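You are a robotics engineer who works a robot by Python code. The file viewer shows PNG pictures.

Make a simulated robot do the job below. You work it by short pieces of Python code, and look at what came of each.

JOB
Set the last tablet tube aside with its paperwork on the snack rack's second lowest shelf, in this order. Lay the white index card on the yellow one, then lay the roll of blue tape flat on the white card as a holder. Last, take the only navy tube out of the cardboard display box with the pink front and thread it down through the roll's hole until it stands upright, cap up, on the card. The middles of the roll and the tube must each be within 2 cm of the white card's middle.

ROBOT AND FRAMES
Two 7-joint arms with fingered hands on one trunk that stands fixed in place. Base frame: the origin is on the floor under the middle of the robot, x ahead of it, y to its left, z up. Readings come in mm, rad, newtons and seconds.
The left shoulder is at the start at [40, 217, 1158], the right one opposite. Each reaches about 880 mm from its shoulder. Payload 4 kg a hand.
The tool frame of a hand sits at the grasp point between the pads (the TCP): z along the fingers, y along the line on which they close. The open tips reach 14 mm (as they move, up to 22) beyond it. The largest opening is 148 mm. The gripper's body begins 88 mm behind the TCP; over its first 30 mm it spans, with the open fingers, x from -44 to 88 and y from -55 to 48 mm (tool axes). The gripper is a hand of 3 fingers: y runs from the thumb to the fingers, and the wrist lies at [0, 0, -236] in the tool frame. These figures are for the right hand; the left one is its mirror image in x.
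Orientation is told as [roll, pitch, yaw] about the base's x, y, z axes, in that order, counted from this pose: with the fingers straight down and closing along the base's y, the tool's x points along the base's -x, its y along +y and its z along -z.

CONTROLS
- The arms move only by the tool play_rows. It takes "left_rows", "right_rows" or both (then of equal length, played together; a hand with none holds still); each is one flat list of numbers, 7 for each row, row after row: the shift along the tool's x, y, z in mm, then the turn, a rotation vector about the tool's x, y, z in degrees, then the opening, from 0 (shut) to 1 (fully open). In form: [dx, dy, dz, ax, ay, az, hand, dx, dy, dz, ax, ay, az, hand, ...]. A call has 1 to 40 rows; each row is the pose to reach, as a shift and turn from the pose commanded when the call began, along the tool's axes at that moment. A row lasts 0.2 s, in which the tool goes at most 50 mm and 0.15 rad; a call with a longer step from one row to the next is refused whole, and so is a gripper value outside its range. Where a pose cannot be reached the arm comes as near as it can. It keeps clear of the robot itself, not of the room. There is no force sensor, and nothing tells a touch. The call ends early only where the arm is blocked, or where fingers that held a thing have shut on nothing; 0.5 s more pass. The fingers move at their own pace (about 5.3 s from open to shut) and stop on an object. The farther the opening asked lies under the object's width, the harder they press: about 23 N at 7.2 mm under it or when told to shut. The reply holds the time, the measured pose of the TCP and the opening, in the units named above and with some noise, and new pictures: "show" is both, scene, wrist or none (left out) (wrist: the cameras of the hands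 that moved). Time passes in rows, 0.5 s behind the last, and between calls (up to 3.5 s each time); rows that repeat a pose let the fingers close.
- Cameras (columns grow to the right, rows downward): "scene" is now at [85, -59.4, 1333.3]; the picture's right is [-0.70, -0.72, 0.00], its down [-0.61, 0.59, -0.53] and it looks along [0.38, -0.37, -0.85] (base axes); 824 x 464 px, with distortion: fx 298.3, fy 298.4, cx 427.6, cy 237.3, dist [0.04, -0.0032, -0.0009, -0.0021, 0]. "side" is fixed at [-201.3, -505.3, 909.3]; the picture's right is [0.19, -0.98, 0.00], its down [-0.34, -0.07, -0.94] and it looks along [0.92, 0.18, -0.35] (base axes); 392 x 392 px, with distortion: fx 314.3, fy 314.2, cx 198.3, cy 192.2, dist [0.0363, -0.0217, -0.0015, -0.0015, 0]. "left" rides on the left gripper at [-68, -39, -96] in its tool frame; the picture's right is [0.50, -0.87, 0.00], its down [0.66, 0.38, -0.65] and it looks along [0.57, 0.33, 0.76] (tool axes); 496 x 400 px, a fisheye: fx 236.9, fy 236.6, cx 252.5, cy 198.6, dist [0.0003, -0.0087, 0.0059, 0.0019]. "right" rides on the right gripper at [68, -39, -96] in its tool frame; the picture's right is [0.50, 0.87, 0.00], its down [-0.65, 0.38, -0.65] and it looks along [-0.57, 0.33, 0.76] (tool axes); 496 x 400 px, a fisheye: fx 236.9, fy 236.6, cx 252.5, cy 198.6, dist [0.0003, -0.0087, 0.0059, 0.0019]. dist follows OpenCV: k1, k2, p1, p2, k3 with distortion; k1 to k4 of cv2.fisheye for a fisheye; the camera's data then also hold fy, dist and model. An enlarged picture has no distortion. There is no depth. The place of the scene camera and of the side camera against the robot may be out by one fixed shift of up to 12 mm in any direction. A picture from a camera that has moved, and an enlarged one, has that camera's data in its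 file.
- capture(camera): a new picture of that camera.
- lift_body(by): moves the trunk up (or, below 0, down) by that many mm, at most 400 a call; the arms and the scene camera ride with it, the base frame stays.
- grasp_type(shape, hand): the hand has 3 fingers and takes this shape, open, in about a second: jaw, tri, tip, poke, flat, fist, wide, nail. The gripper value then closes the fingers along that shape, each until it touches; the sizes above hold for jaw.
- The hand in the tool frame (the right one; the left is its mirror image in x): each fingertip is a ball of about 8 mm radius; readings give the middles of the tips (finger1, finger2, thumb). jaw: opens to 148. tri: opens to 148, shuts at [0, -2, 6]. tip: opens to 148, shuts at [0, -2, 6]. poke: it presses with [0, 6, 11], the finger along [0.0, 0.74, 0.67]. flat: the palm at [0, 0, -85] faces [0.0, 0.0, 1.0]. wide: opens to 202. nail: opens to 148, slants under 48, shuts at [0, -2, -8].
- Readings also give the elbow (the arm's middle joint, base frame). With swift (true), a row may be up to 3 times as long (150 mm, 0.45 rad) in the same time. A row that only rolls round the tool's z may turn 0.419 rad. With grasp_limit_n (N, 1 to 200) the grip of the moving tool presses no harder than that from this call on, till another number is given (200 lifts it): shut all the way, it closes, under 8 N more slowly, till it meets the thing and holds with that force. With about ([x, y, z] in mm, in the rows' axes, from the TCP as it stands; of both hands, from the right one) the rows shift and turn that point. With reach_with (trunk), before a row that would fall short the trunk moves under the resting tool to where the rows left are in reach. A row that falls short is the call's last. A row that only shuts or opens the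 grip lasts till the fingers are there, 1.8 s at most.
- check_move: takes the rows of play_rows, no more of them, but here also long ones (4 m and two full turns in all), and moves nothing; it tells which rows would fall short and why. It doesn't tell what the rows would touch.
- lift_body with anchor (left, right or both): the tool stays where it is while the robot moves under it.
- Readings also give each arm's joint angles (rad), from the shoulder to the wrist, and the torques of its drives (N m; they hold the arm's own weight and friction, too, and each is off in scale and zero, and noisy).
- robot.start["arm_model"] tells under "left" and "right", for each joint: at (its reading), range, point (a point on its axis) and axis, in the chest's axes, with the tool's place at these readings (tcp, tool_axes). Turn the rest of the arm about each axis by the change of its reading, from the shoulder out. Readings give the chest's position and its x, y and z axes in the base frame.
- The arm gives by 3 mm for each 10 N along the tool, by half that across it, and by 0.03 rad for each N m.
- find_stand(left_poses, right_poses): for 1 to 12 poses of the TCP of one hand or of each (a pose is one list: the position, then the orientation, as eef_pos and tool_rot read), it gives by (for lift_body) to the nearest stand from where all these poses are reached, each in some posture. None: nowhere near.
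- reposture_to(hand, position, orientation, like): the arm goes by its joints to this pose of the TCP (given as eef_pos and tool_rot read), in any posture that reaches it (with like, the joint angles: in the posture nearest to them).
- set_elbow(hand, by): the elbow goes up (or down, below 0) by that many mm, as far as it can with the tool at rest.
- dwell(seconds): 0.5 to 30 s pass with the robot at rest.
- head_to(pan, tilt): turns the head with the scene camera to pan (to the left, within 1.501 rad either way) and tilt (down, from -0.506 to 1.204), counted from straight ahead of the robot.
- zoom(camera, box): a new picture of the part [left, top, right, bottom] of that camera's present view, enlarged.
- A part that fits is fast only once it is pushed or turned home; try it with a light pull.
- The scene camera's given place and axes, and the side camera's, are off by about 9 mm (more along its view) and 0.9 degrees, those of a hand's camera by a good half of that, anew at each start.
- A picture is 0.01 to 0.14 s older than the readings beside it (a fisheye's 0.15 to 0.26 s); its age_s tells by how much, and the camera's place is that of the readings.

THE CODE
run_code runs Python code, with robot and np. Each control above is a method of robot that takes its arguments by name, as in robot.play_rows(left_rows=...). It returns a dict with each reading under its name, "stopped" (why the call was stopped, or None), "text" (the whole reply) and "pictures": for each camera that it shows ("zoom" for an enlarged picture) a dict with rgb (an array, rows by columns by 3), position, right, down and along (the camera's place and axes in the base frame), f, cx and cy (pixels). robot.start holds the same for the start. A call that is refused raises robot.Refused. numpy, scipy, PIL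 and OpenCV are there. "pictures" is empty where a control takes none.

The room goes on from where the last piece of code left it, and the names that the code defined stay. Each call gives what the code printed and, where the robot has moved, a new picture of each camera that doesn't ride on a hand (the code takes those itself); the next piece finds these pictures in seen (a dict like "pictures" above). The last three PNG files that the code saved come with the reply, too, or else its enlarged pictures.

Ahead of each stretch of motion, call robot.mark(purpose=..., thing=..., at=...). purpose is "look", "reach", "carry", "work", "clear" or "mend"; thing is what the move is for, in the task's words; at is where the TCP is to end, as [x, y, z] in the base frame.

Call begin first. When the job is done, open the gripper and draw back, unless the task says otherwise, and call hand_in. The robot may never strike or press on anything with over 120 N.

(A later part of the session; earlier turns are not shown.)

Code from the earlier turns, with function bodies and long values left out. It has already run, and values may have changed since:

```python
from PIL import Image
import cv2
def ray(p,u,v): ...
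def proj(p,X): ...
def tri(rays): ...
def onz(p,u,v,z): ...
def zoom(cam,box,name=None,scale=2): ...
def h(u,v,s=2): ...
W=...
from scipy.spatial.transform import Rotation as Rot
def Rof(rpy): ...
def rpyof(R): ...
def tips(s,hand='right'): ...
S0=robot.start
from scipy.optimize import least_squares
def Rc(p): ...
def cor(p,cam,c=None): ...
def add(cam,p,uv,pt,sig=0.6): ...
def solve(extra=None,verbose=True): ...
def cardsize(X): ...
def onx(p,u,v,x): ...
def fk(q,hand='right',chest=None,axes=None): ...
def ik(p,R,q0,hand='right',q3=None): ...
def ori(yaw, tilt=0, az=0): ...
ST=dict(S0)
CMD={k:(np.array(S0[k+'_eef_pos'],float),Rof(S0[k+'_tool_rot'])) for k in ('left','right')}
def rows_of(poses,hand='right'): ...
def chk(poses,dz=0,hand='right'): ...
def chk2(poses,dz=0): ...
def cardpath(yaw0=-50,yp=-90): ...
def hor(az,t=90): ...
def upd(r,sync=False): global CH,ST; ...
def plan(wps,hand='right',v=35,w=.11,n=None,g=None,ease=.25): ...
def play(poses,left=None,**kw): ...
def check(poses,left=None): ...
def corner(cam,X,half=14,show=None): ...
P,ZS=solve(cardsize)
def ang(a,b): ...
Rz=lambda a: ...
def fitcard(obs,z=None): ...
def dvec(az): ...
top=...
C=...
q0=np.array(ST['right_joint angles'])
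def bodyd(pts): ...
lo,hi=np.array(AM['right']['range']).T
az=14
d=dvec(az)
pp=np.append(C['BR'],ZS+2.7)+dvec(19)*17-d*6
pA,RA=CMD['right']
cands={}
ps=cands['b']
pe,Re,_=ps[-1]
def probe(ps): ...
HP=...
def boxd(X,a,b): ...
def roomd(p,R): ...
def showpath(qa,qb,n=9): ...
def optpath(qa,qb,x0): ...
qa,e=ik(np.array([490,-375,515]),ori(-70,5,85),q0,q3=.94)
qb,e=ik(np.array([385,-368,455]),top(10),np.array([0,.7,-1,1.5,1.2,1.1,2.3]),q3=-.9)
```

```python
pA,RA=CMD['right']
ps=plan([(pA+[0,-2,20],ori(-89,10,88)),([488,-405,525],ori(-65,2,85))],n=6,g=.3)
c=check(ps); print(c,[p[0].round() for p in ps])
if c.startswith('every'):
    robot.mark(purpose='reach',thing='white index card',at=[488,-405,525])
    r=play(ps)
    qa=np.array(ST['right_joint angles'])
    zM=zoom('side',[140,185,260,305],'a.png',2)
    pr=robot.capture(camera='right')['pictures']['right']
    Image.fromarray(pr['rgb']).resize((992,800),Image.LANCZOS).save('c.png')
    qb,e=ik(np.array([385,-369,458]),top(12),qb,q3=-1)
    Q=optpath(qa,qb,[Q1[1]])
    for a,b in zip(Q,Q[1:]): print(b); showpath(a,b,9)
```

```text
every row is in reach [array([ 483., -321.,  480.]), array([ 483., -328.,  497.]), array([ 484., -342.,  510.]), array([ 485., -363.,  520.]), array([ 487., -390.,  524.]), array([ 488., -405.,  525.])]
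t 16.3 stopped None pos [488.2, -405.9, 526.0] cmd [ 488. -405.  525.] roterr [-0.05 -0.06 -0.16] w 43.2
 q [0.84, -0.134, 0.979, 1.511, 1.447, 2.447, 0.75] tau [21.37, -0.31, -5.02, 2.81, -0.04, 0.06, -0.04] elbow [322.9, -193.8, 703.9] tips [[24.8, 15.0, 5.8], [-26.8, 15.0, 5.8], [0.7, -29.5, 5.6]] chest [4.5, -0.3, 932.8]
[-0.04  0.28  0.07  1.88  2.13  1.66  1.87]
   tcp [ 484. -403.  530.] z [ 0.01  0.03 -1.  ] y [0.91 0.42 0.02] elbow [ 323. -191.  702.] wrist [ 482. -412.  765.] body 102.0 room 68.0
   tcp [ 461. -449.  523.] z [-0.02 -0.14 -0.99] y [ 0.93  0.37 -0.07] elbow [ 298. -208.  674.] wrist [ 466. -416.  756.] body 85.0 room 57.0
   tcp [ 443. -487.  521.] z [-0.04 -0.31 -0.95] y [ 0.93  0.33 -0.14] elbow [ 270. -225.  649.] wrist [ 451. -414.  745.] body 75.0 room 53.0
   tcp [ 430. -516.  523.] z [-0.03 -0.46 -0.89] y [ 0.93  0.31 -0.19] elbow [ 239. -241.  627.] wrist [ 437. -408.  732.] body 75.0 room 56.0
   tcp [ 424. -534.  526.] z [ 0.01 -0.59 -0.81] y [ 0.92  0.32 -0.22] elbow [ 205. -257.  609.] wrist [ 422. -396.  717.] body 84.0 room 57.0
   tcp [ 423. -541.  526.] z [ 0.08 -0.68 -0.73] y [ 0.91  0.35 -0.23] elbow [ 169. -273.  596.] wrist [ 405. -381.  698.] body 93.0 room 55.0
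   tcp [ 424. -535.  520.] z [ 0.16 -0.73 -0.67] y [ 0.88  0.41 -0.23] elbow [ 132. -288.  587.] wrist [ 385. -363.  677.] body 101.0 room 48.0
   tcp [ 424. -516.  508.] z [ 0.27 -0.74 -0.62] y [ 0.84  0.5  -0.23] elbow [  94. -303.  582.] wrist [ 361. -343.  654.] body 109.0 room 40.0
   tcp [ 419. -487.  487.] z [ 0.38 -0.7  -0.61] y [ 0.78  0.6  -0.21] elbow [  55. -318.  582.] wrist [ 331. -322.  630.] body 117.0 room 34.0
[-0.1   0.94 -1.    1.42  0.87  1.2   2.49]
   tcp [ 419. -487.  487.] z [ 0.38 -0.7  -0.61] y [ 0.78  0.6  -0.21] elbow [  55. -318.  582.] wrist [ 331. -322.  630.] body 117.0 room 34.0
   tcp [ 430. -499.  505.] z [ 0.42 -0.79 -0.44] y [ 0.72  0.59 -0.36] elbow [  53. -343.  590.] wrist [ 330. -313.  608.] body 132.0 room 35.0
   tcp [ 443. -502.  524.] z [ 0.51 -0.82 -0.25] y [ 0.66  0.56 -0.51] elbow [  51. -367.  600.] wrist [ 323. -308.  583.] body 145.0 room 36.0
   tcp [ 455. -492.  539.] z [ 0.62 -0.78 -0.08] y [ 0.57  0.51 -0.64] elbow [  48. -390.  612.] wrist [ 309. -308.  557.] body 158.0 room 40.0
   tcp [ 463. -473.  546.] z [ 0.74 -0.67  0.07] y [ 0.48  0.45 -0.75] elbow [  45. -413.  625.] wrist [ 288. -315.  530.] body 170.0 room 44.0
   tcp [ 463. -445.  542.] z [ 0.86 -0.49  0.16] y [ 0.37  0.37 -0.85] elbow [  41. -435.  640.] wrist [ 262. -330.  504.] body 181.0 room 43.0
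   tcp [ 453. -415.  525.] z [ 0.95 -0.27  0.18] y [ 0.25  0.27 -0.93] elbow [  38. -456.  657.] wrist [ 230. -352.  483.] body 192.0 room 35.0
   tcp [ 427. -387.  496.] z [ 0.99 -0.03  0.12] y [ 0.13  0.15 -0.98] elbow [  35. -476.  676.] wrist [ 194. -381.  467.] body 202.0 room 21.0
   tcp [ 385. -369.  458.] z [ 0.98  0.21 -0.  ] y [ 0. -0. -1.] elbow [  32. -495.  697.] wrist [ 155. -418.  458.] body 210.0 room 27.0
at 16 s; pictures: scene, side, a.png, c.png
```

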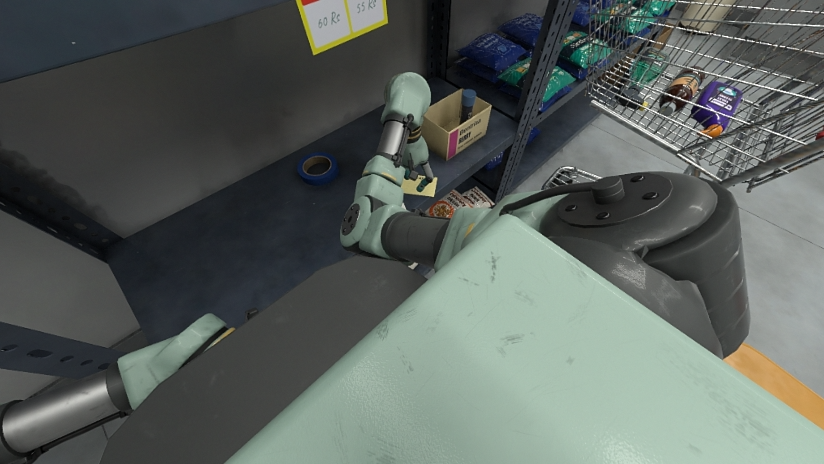

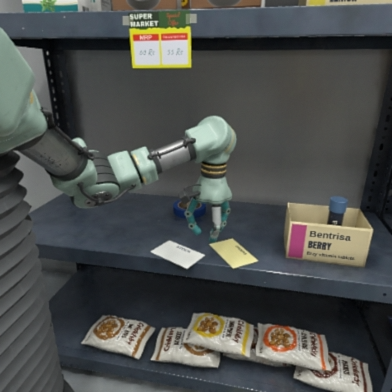

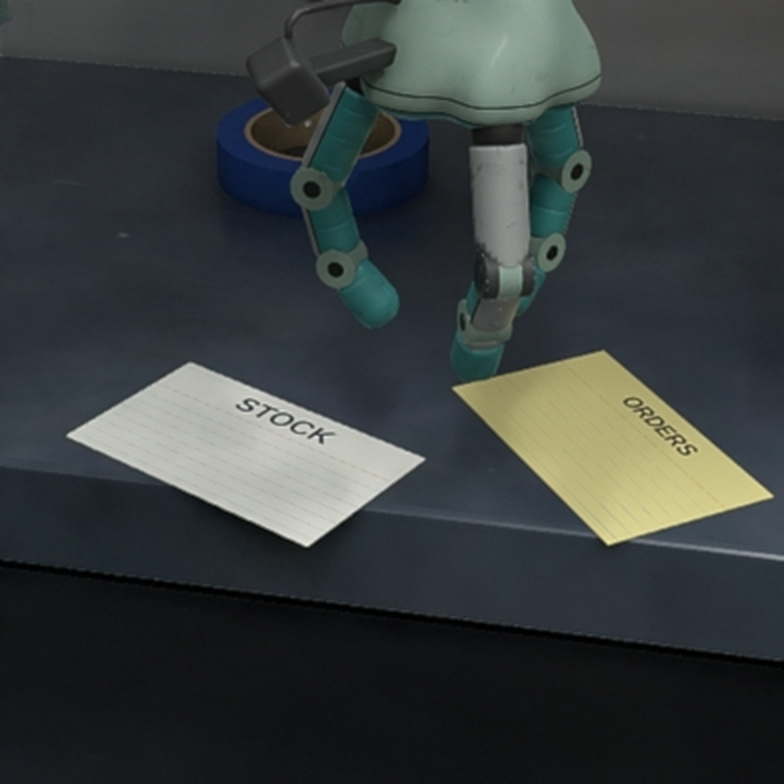

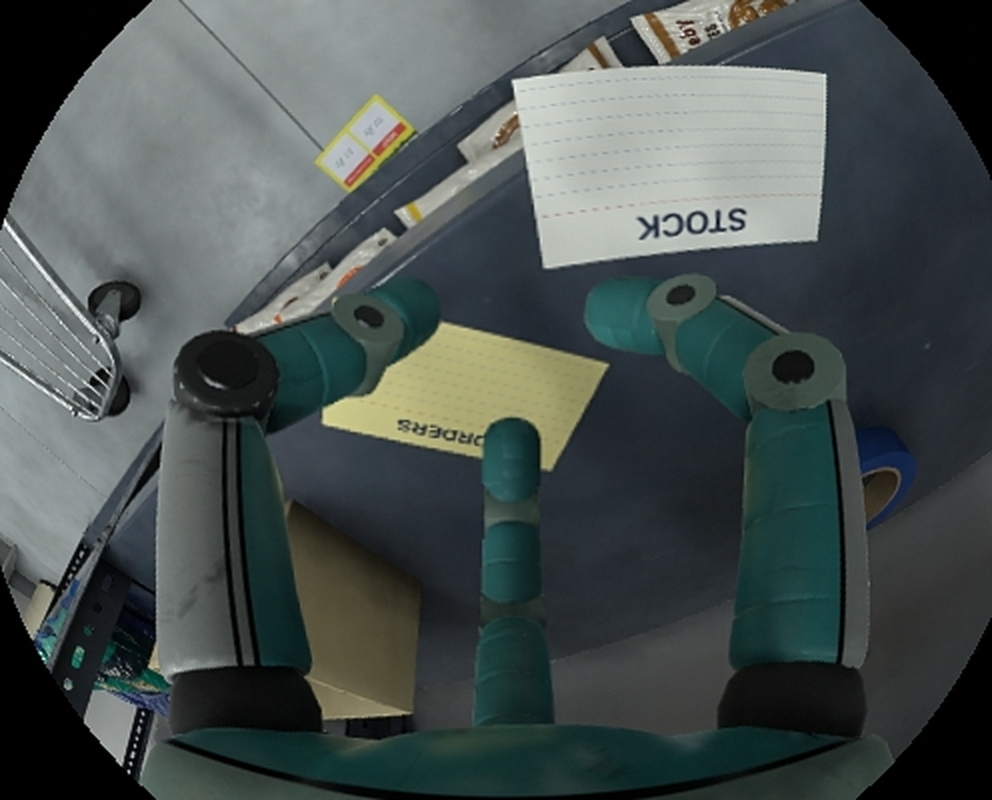

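```python
cM=cor(zM,'side'); cr=cor(pr,'right')
cw,th,C=fitcard([('BL',cM,h(66,436)),('BR',cM,h(307,547)),('TR',cM,h(425,459)),('TL',cM,h(190,362)),('BL',cr,h(827,73)),('TR',cr,h(543,269)),('BR',cr,h(512,79)),('TL',cr,h(818,241))])
qm=np.array([-.05,.33,.02,1.93,2.12,1.7,1.95]); showpath(qa,qm,7)
qb,e=ik(np.array([378,-370,462]),top(12),qb,q3=-1); showpath(qm,qb,9)
def repost(q,p=None,R=None):
    if p is None: p,R,_=fk(q)
    r=robot.reposture_to(hand='right',position=list(map(float,p)),orientation=list(map(float,rpyof(R))),like=list(map(float,q)))
    CMD['right']=(np.array(p,float),Rof(rpyof(R))); upd(r); print({k:v for k,v in r.items() if k not in S0}); return r
robot.mark(purpose='reach',thing='white index card',at=list(map(float,fk(qm)[0])))
try: r=repost(qm)
except robot.Refused as ex: print('refused',ex)
```

```text
centre [ 494.37 -320.05] angle -115.49847848798083 res [1.76 2.25 2.21 1.69 2.14 2.33 2.15 1.36] {'TL': array([ 556.1 , -279.14]), 'TR': array([ 501.43, -393.77]), 'BR': array([ 432.65, -360.97]), 'BL': array([ 487.32, -246.34])}
   tcp [ 484. -403.  530.] z [ 0.01  0.03 -1.  ] y [0.91 0.42 0.02] elbow [ 323. -191.  702.] wrist [ 482. -412.  765.] body 102.0 room 68.0
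   tcp [ 454. -467.  526.] z [-0.02 -0.21 -0.98] y [ 0.94  0.34 -0.1 ] elbow [ 289. -217.  665.] wrist [ 459. -418.  756.] body 82.0 room 58.0
   tcp [ 433. -515.  532.] z [-0.03 -0.43 -0.9 ] y [ 0.95  0.28 -0.16] elbow [ 248. -241.  634.] wrist [ 439. -413.  744.] body 78.0 room 63.0
   tcp [ 425. -541.  540.] z [ 0.02 -0.61 -0.79] y [ 0.94  0.28 -0.19] elbow [ 203. -265.  610.] wrist [ 420. -397.  727.] body 90.0 room 65.0
   tcp [ 425. -545.  543.] z [ 0.12 -0.72 -0.68] y [ 0.92  0.33 -0.19] elbow [ 154. -289.  594.] wrist [ 397. -375.  703.] body 103.0 room 65.0
   tcp [ 428. -525.  532.] z [ 0.26 -0.76 -0.6 ] y [ 0.88  0.44 -0.18] elbow [ 103. -312.  586.] wrist [ 366. -347.  673.] body 115.0 room 53.0
   tcp [ 422. -483.  505.] z [ 0.41 -0.7  -0.58] y [ 0.8   0.58 -0.15] elbow [  52. -334.  587.] wrist [ 326. -317.  641.] body 127.0 room 38.0
   tcp [ 422. -483.  505.] z [ 0.41 -0.7  -0.58] y [ 0.8   0.58 -0.15] elbow [  52. -334.  587.] wrist [ 326. -317.  641.] body 127.0 room 38.0
   tcp [ 431. -496.  520.] z [ 0.45 -0.79 -0.41] y [ 0.75  0.59 -0.31] elbow [  49. -357.  596.] wrist [ 324. -309.  617.] body 140.0 room 41.0
   tcp [ 441. -498.  536.] z [ 0.53 -0.81 -0.23] y [ 0.68  0.57 -0.46] elbow [  47. -380.  606.] wrist [ 316. -306.  590.] body 152.0 room 44.0
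   tcp [ 451. -489.  548.] z [ 0.64 -0.77 -0.06] y [ 0.59  0.54 -0.6 ] elbow [  44. -402.  618.] wrist [ 301. -308.  562.] body 164.0 room 48.0
   tcp [ 457. -470.  553.] z [ 0.75 -0.65  0.08] y [ 0.49  0.48 -0.73] elbow [  40. -423.  632.] wrist [ 280. -316.  534.] body 175.0 room 51.0
   tcp [ 456. -444.  547.] z [ 0.86 -0.48  0.16] y [ 0.38  0.4  -0.84] elbow [  37. -443.  647.] wrist [ 253. -331.  509.] body 186.0 room 49.0
   tcp [ 445. -415.  529.] z [ 0.95 -0.26  0.18] y [ 0.25  0.29 -0.92] elbow [  34. -463.  663.] wrist [ 221. -354.  487.] body 195.0 room 42.0
   tcp [ 420. -388.  500.] z [ 0.99 -0.02  0.12] y [ 0.12  0.16 -0.98] elbow [  31. -481.  682.] wrist [ 186. -383.  471.] body 204.0 room 28.0
   tcp [ 378. -370.  462.] z [ 0.98  0.21 -0.  ] y [ 0. -0. -1.] elbow [  28. -499.  702.] wrist [ 148. -419.  462.] body 212.0 room 34.0
t 18.7 stopped None pos [422.0, -483.5, 506.0] cmd [ 422.17 -483.13  504.75] roterr [-0.19  0.04 -0.17] w 43.2
 q [-0.056, 0.305, 0.042, 1.944, 2.107, 1.691, 1.929] tau [7.25, 4.09, 1.55, 4.25, -0.57, -0.54, -0.03] elbow [50.6, -328.1, 587.8] tips [[24.8, 15.0, 5.8], [-26.8, 15.0, 5.8], [0.7, -29.5, 5.6]] chest [3.4, 0.1, 933.7]
{}
at 19 s; pictures: scene, side
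```

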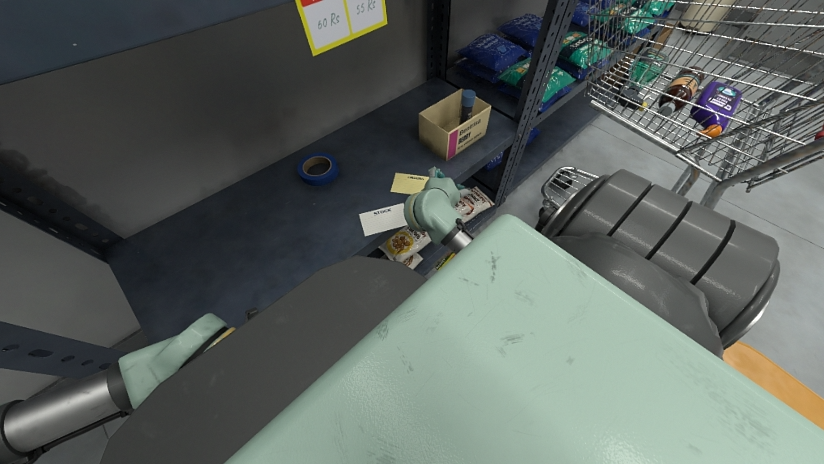

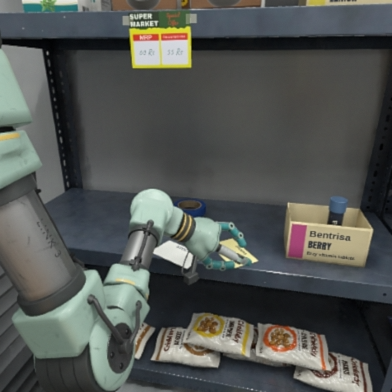

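```python
zP=zoom('scene',[345,165,465,245],'a.png',1)
az=14; d=dvec(az)
pp=np.array([432.3,-360,ZS+2.7])+dvec(19)*17-d*6
for nm,F in (('top',top),('below',hor)):
    ps=plan([(pp-d*38,F(az))],g=.3)
    ext=[(pp,F(az),.3),(pp+[0,0,15],F(az),.3),([444,-470,460],F(az-27),.3),([444,-470,445],F(az-27),.3),([410,-462,445],F(az-27),.3)]
    print(nm,len(ps),check(ps+ext)[:250],[round(roomd(p,R)) for p,R,g in ps])
    print(probe(ps))
```

```text
top 25 every row is in reach [37, 36, 35, 35, 37, 38, 37, 37, 37, 37, 38, 34, 27, 20, 15, 11, 8, 7, 7, 9, 11, 9, 9, 8, 8]
Traceback (most recent call last):
  File "code35", line 9, in <module>
    print(probe(ps))
          ~~~~~^^^^
  File "code31", line 6, in probe
    out.append(check(ps+[(pe,Re@Rz(sg*a),.3) for a in range(20,361,20)])[:190])
               ~~~~~^^^^^^^^^^^^^^^^^^^^^^^^^^^^^^^^^^^^^^^^^^^^^^^^^^^^
  File "code17", line 33, in check
    return ' | '.join(l[:400] for l in robot.check_move(**a)['text'].split('\n') if 'fingertips' not in l)
                                       ~~~~~~~~~~~~~~~~^^^^^
Refused: rows must be a list of 7 to 280 entries
at 19 s; pictures: scene, side, a.png
```

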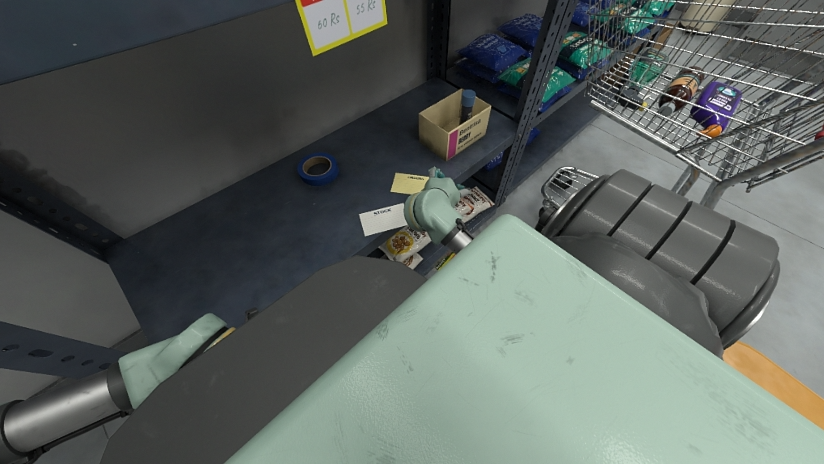

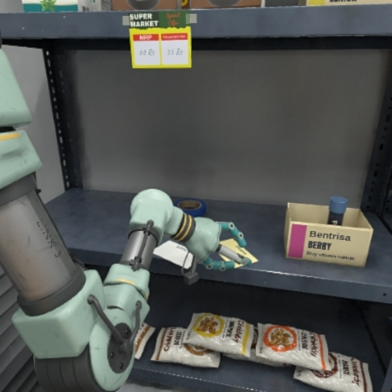

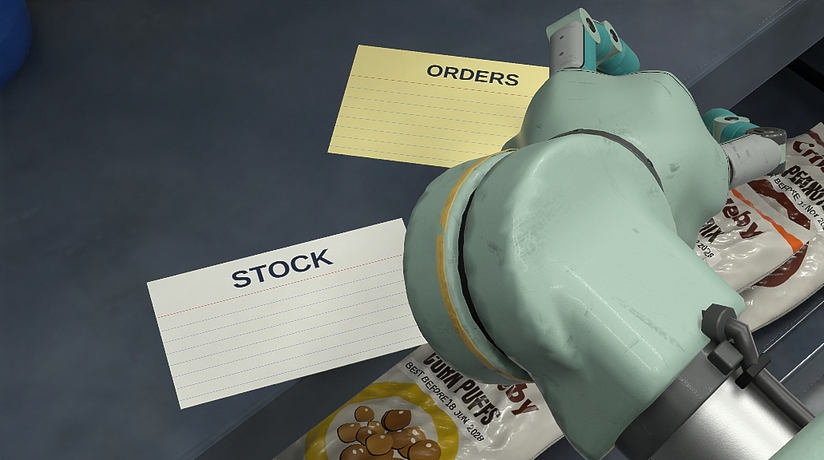

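```python
qa=np.array(ST['right_joint angles'])
tg=pp-d*62; tg[2]=452
qb,e=ik(tg,top(az),qb,q3=-.9); print(qb); showpath(qa,qb,13)
robot.mark(purpose='reach',thing='white index card',at=list(map(float,tg)))
if min(roomd(*fk(qa+(qb-qa)*s)[:2]) for s in np.linspace(0,1,40))>15:
    r=repost(qb,tg,top(az))
    pr=robot.capture(camera='right')['pictures']['right']
    Image.fromarray(pr['rgb']).resize((992,800),Image.LANCZOS).save('c.png')
    zP=zoom('scene',[345,165,485,265],'a.png',1)
```

```text
[-0.14  0.91 -0.9   1.36  0.76  1.15  2.61]
   tcp [ 418. -482.  508.] z [ 0.41 -0.71 -0.58] y [ 0.8   0.58 -0.15] elbow [  49. -326.  585.] wrist [ 322. -315.  644.] body 122.0 room 41.0
   tcp [ 422. -494.  518.] z [ 0.43 -0.78 -0.46] y [ 0.78  0.58 -0.25] elbow [  47. -341.  591.] wrist [ 322. -311.  626.] body 131.0 room 46.0
   tcp [ 428. -502.  529.] z [ 0.46 -0.82 -0.33] y [ 0.75  0.56 -0.36] elbow [  44. -356.  596.] wrist [ 319. -308.  607.] body 139.0 room 47.0
   tcp [ 435. -504.  540.] z [ 0.51 -0.83 -0.21] y [ 0.71  0.55 -0.45] elbow [  42. -370.  603.] wrist [ 314. -308.  588.] body 147.0 room 49.0
   tcp [ 442. -501.  550.] z [ 0.58 -0.81 -0.08] y [ 0.66  0.52 -0.54] elbow [  39. -385.  610.] wrist [ 305. -310.  568.] body 155.0 room 53.0
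   tcp [ 449. -492.  556.] z [ 0.66 -0.75  0.03] y [ 0.6   0.49 -0.63] elbow [  37. -399.  618.] wrist [ 294. -314.  548.] body 163.0 room 54.0
   tcp [ 454. -478.  559.] z [ 0.74 -0.66  0.13] y [ 0.53  0.46 -0.71] elbow [  35. -413.  626.] wrist [ 280. -321.  529.] body 170.0 room 53.0
   tcp [ 456. -460.  556.] z [ 0.82 -0.54  0.19] y [ 0.46  0.41 -0.79] elbow [  32. -426.  635.] wrist [ 264. -331.  511.] body 177.0 room 52.0
   tcp [ 454. -439.  547.] z [ 0.89 -0.4   0.22] y [ 0.38  0.35 -0.86] elbow [  30. -439.  645.] wrist [ 245. -345.  494.] body 184.0 room 49.0
   tcp [ 447. -418.  531.] z [ 0.95 -0.24  0.22] y [ 0.29  0.29 -0.91] elbow [  28. -452.  655.] wrist [ 224. -361.  479.] body 191.0 room 41.0
   tcp [ 433. -398.  509.] z [ 0.98 -0.08  0.18] y [ 0.19  0.2  -0.96] elbow [  26. -464.  666.] wrist [ 202. -380.  467.] body 197.0 room 34.0
   tcp [ 412. -382.  483.] z [0.99 0.09 0.11] y [ 0.1   0.11 -0.99] elbow [  24. -476.  678.] wrist [ 178. -403.  458.] body 202.0 room 19.0
   tcp [ 382. -371.  452.] z [ 0.97  0.24 -0.  ] y [ 0. -0. -1.] elbow [  22. -488.  691.] wrist [ 154. -428.  452.] body 208.0 room 29.0
t 22.0 stopped None pos [383.4, -370.7, 451.3] cmd [ 382.39 -370.92  452.  ] roterr [ 0.02 -0.07 -0.01] w 43.2
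 q [-0.15, 0.915, -0.908, 1.384, 0.768, 1.155, 2.587] tau [3.63, 8.47, 2.57, 1.67, -0.17, 0.72, -0.01] elbow [23.9, -493.5, 689.6] tips [[24.8, 15.0, 5.8], [-26.2, 15.0, 6.5], [0.7, -29.5, 5.6]] chest [1.7, -1.3, 932.6]
{}
at 22 s; pictures: scene, side, c.png, a.png
```

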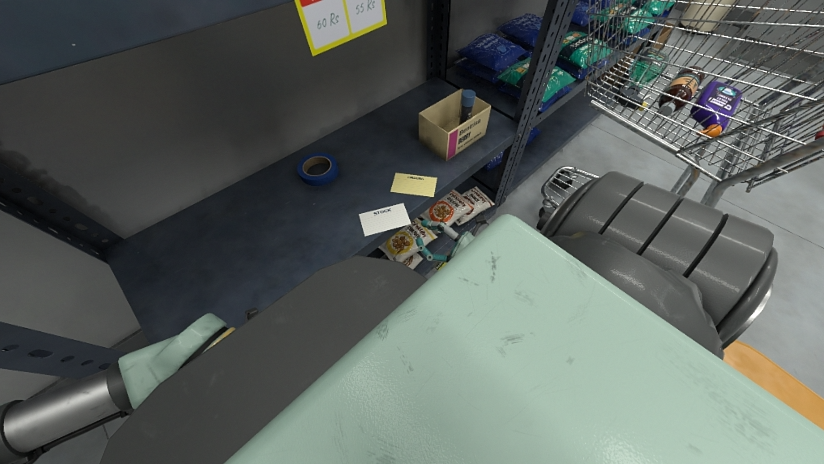

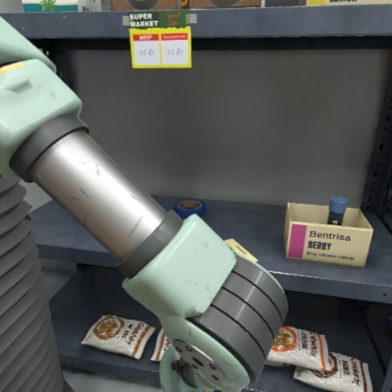

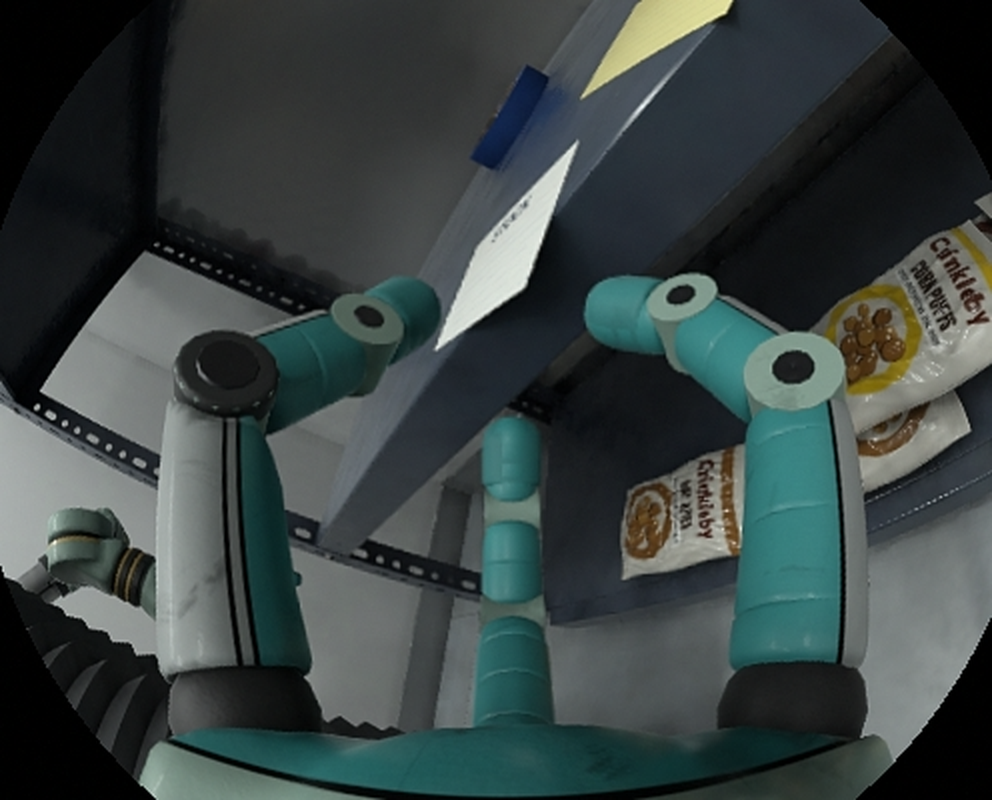

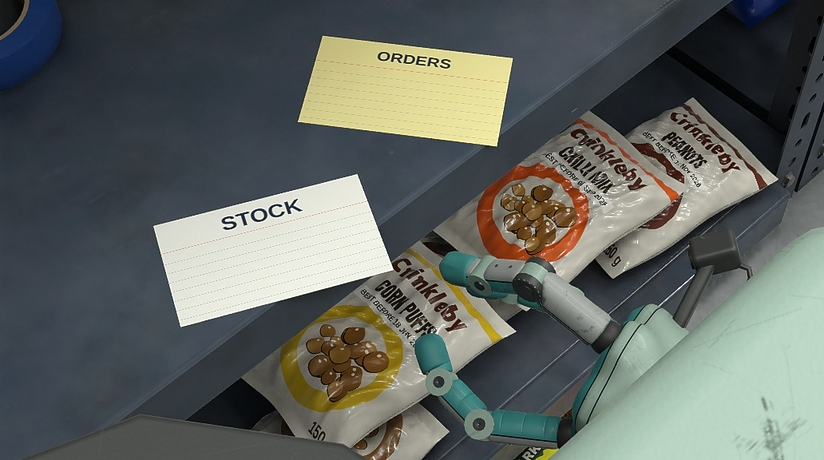

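```python
zQ=zoom('right',[200,55,320,185],'a.png',2)
for n,uv in {'W2TL':(153,225),'W2TR':(357,174),'W2BR':(394,270),'W2BL':(180,327),'YTL':(323,36),'YTR':(513,57),'YBR':(497,146),'YBL':(298,122)}.items(): add('scene',zP,uv,n,.8)
for n,uv in {'W2BL':(66,436),'W2BR':(307,547),'W2TR':(425,459),'W2TL':(190,362)}.items(): add('side',zM,h(*uv),n,.6)
g=cv2.cvtColor(zQ['rgb'],cv2.COLOR_RGB2GRAY); m=(zQ['rgb'].min(2)>165).astype(np.uint8)
cn=max(cv2.findContours(m,cv2.RETR_EXTERNAL,cv2.CHAIN_APPROX_NONE)[0],key=cv2.contourArea); poly=cv2.approxPolyDP(cn,4,True)[:,0]; print(poly)
for k in W:
    uv=proj(cor(zQ,'right'),np.append(C[k],ZS))[0]; j=np.argmin(np.linalg.norm(poly-uv,axis=1)); print(k,uv,poly[j])
    if k!='TL': add('right',zQ,tuple(poly[j].astype(float)),'W2'+k,.7)
P,ZS=solve(cardsize)
cP=cor(zP,'scene'); print('tips in scene',proj(cP,tips(ST)))
print('edge',[onz(cP,*q,ZS-2) for q in [(140,412),(440,194),(680,18)]])
```

```text
[[349  82]
 [173 293]
 [106 465]
 [250 361]]
TL [174.18 286.19] [173 293]
TR [352.49  70.15] [349  82]
BR [251.93 353.63] [250 361]
BL [105.51 462.41] [106 465]
cost 20.598285792667884 n 85 shelf z 445.8141535388133 0.5767598821404195
{'side': array([ 3.03, 10.26,  0.25, -0.95,  0.03, -0.49]), 'scene': array([ 6.58,  7.92, -1.01,  0.51,  0.53, -0.22]), 'right': array([-1.49,  1.71,  4.76, -0.1 , -0.25,  0.04])}
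B_BLt [ 655.69 -601.91  550.89] [1.37 0.65 1.12]
B_BRt [ 652.11 -789.82  550.59] [1.45 1.08 1.14]
B_FLb [ 531.61 -600.56  445.97] [0.77 0.57 0.68]
B_FLt [ 532.01 -600.51  550.52] [1.07 0.6  1.05]
B_FRb [ 529.09 -788.87  445.73] [0.96 0.75 0.69]
B_FRt [ 528.9  -787.6   551.32] [1.08 0.85 0.94]
W2BL [ 487.59 -244.72  445.73] [0.88 0.69 0.62]
W2BR [ 432.11 -359.21  445.82] [0.84 0.62 0.65]
W2TL [ 556.11 -277.74  445.83] [1.05 0.66 0.68]
W2TR [ 500.72 -391.79  445.81] [0.9  0.54 0.65]
WBL [ 525.15 -237.3   445.91] [0.7  0.47 0.64]
WBR [ 498.33 -361.34  445.74] [0.54 0.46 0.63]
WTL [ 599.43 -253.41  445.89] [0.74 0.5  0.64]
WTR [ 572.6  -377.42  445.73] [0.56 0.44 0.63]
YBL [ 558.44 -393.47  445.87] [0.61 0.46 0.65]
YBR [ 457.03 -470.08  445.66] [0.54 0.48 0.66]
YTL [ 604.35 -454.4   445.87] [0.61 0.46 0.65]
YTR [ 502.91 -530.81  445.84] [0.59 0.46 0.66]
cap [ 562.78 -710.43  607.71] [1.62 1.16 1.11]
tape [ 764.06 -290.56  468.96] [1.77 0.85 1.53]
tips in scene [[479.17 283.57]
 [431.97 344.85]
 [458.39 268.33]]
edge [array([ 459.82, -195.01,  443.81]), array([ 455.46, -419.18,  443.81]), array([ 452.18, -639.34,  443.81])]
at 22 s; pictures: a.png
```

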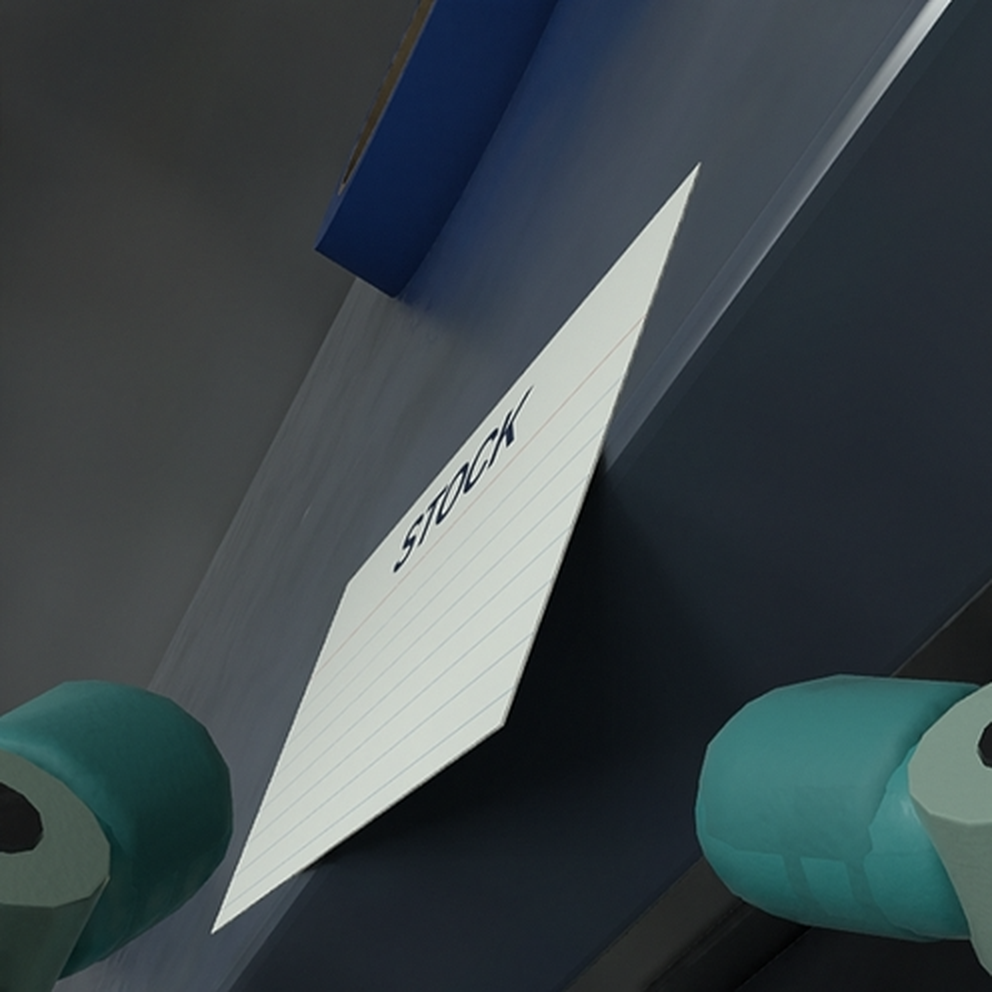

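```python
print('lip',onz(cor(zQ,'right'),*h(607,445),ZS),onz(cor(zQ,'right'),*h(610,470),ZS-3),onz(cor(zQ,'right'),*h(950,5),ZS-3))
az=10; d=dvec(az)
pp=P['W2BR']+dvec(19.5)*17.8-d*6; pp[2]=442.6; print(pp)
ps=plan([(pp-d*28+[0,0,-.5],top(az+1)),(pp,top(az))],n=7,g=.16,ease=.35)
c=check(ps); print(c)
if c.startswith('every'):
    robot.mark(purpose='reach',thing='white index card',at=list(map(float,pp)))
    r=play(ps)
    zQ=zoom('right',[170,70,330,230],'c.png',2)
    zP=zoom('scene',[355,190,445,250],'a.png',1)
```

```text
lip [ 461.52 -376.58  445.81] [ 465.16 -372.41  442.81] [ 465.18 -425.03  442.81]
[ 442.98 -354.31  442.6 ]
every row is in reach
t 23.7 stopped None pos [443.7, -353.5, 442.6] cmd [ 442.98 -354.31  442.6 ] roterr [ 0.35 -0.01  0.15] w 23.9
 q [-0.028, 0.806, -0.888, 1.318, 0.867, 1.028, 2.567] tau [6.1, 7.75, 3.07, 1.99, -0.2, 0.7, -0.03] elbow [50.9, -464.7, 665.1] tips [[16.8, 10.6, 4.8], [-17.4, 10.0, 6.1], [0.3, -20.1, 6.0]] chest [2.0, -1.1, 932.6]
at 24 s; pictures: scene, side, c.png, a.png
```

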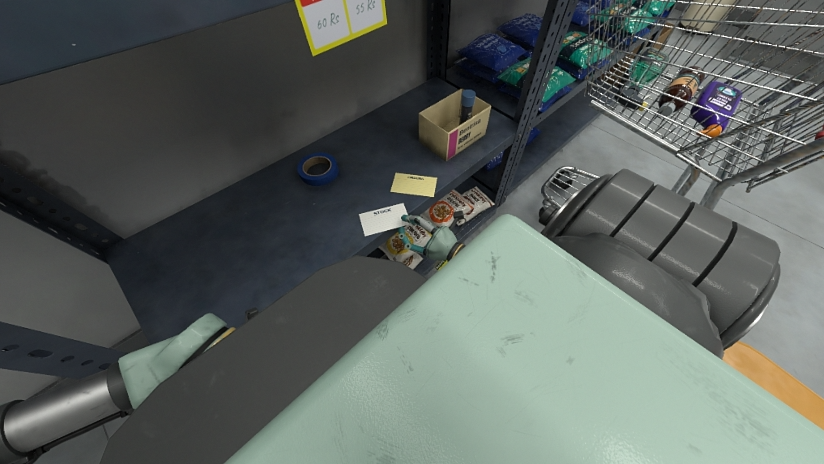

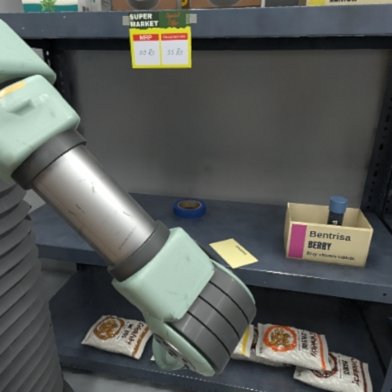

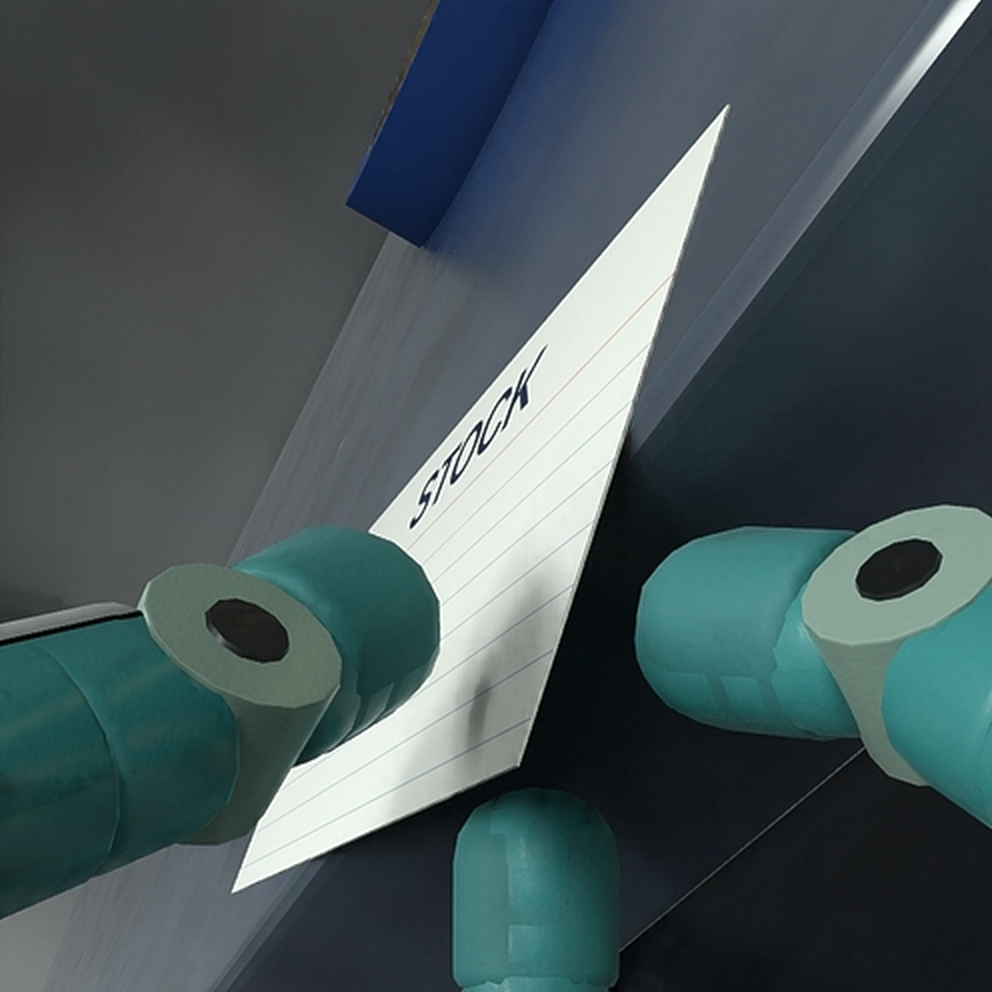

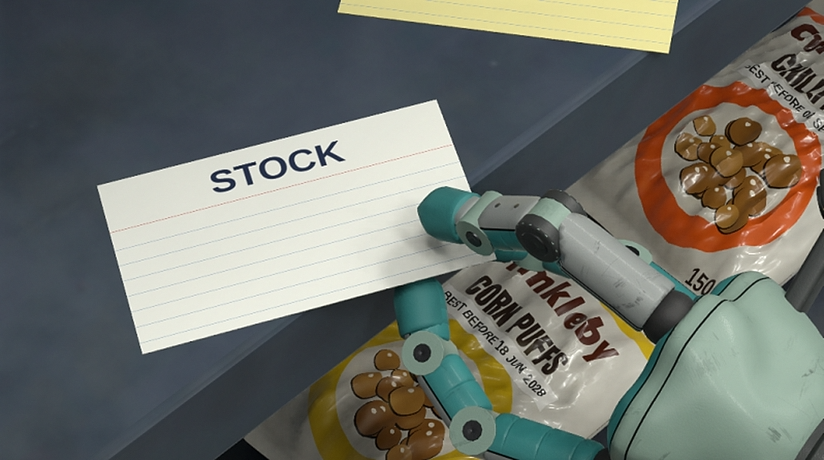

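```python
print((tips(ST)[:,:2]-P['W2BR'][:2])@Rz(-25.6)[:2,:2])
robot.mark(purpose='reach',thing='white index card',at=list(map(float,pp)))
r=play([(pp,top(az),0.0)],grasp_limit_n=8)
zQ=zoom('right',[170,70,330,230],'c.png',2)
zP=zoom('scene',[355,190,445,250],'a.png',1)
```

```text
[[21.67 -0.61]
 [ 2.75 27.9 ]
 [13.08 13.31]]
t 25.1 stopped None pos [443.6, -353.8, 442.8] cmd [ 442.98 -354.31  442.6 ] roterr [ 0.35 -0.01  0.15] w 0.0
 q [-0.028, 0.806, -0.888, 1.318, 0.867, 1.028, 2.567] tau [5.55, 7.91, 2.81, 1.78, -0.22, 0.71, -0.06] elbow [50.9, -464.7, 665.1] tips [[5.5, 3.6, 5.7], [-6.4, 3.9, 6.0], [-0.1, -9.4, 6.2]] chest [1.9, -1.1, 932.6]
at 25 s; pictures: scene, side, c.png, a.png
```

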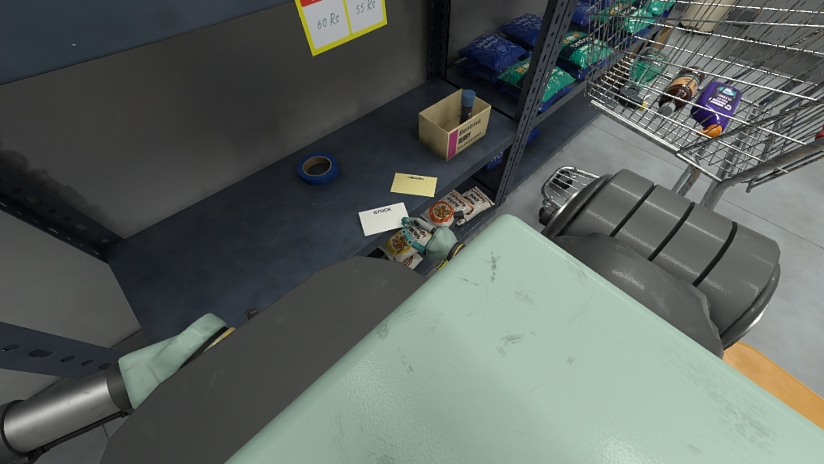

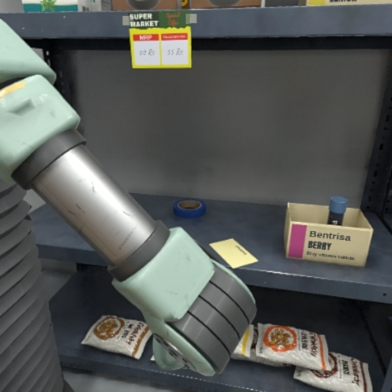

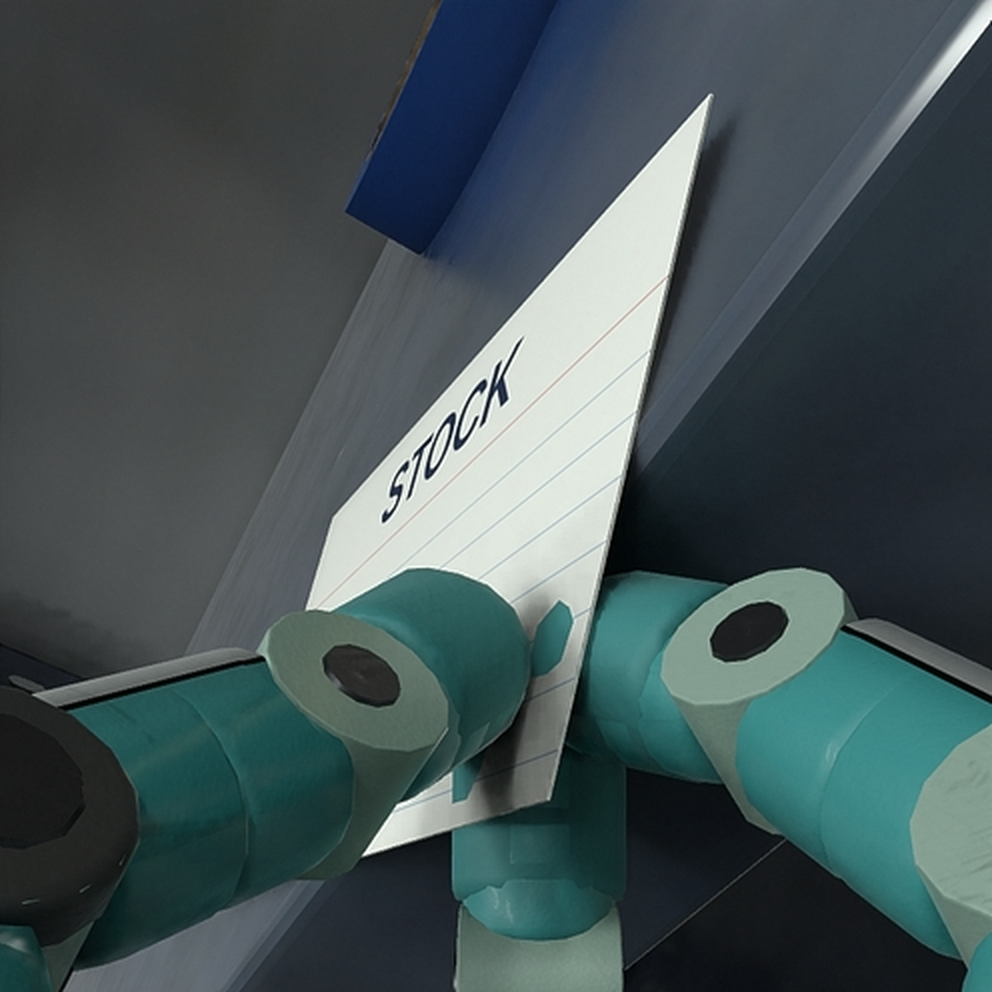

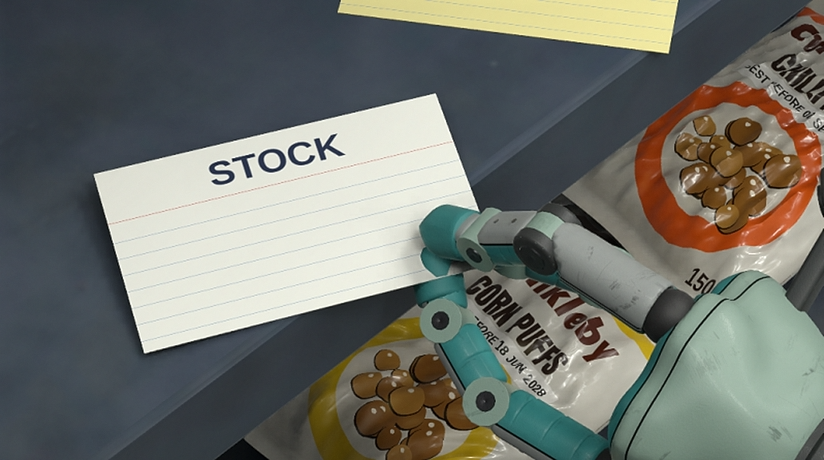

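```python
az2=-17; d2=dvec(az2)
pin0=pp+d*6
pin1=P['YBR']+dvec(-7.5)*18.7; print(pin1)
pin1=pin1-dvec(0)*(pin1[0]-448.0); pin1[2]=444.5
lay=pin1-d2*6
wps=[(pp+[-5,-6,6],top(az-1)),(np.array([434,-420,450.]),top(-6)),(lay+[-7,4,4],top(az2+.5)),(lay,top(az2))]
ps=plan(wps,n=14,g=0.0,v=20,w=.1)
c=check(ps); print(c,lay)
if c.startswith('every'):
    robot.mark(purpose='carry',thing='white index card',at=list(map(float,lay)))
    r=play(ps)
    zQ=zoom('right',[170,50,350,230],'c.png',2)
    zP=zoom('scene',[375,160,465,220],'a.png',1)
```

```text
[ 475.57 -472.52  445.66]
every row is in reach [ 442.26 -470.76  444.5 ]
t 28.3 stopped None pos [442.9, -470.0, 444.6] cmd [ 442.26 -470.76  444.5 ] roterr [-0.01  0.17  0.05] w 0.0
 q [-0.127, 0.731, -0.625, 1.311, 1.215, 1.082, 2.26] tau [5.15, 7.32, 2.69, 1.98, -0.32, 0.44, -0.03] elbow [24.1, -445.0, 646.1] tips [[6.1, 3.6, 4.5], [-6.4, 3.9, 6.0], [0.3, -8.1, 6.2]] chest [1.8, -1.1, 932.6]
at 28 s; pictures: scene, side, c.png, a.png
```

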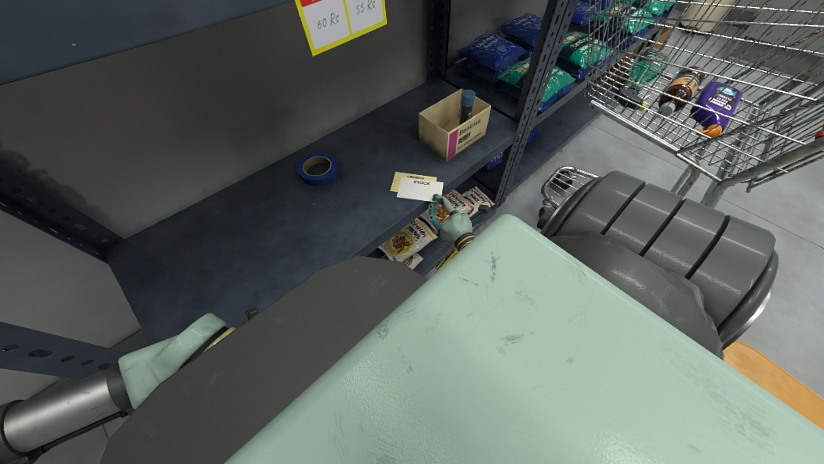

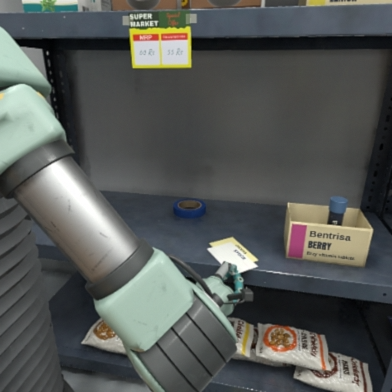

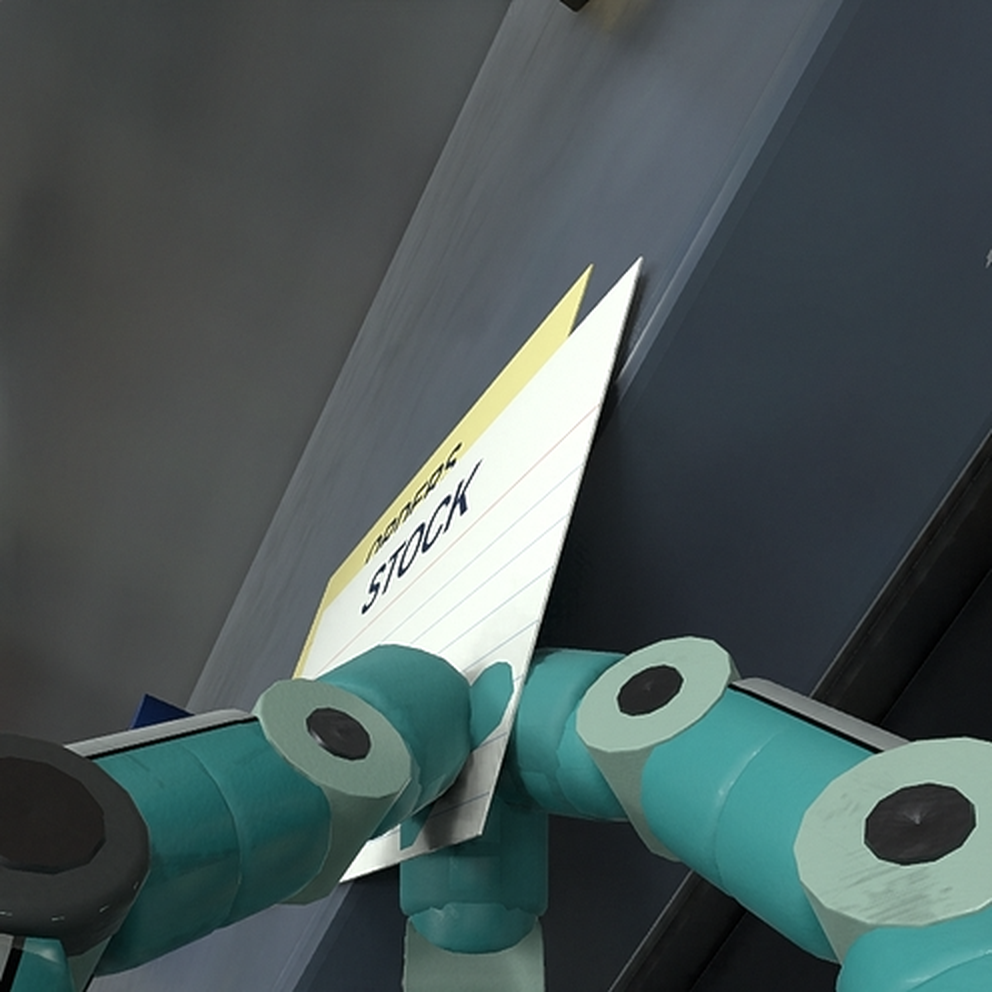

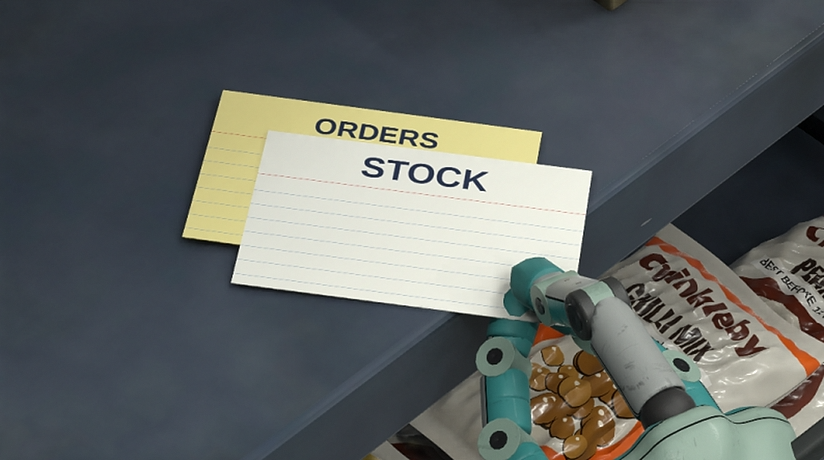

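```python
rel=lay+[-.5,0,-2.2]
back=np.array([416,-468.8,442.5])
robot.mark(purpose='clear',thing='white index card',at=list(map(float,back)))
ps=[(rel,top(az2),0.0),(rel,top(az2),.14)]
for s in (.15,.45,.8,1): ps.append((rel+(back-rel)*s,top(az2+(-6-az2)*s),.14))
r=play(ps)
zQ=zoom('right',[170,50,350,230],'c.png',2)
zP=zoom('scene',[375,160,465,220],'a.png',1)
```

```text
t 30.7 stopped None pos [416.1, -468.6, 442.3] cmd [ 416.  -468.8  442.5] roterr [ 0.01  0.1  -0.06] w 21.5
 q [-0.148, 0.836, -0.737, 1.262, 1.014, 1.127, 2.501] tau [3.29, 9.36, 2.78, 1.28, -0.37, 0.9, -0.03] elbow [22.6, -475.3, 675.1] tips [[15.9, 8.4, 6.0], [-16.3, 8.1, 6.1], [-0.5, -18.9, 5.8]] chest [1.7, -1.3, 932.6]
at 31 s; pictures: scene, side, c.png, a.png
```

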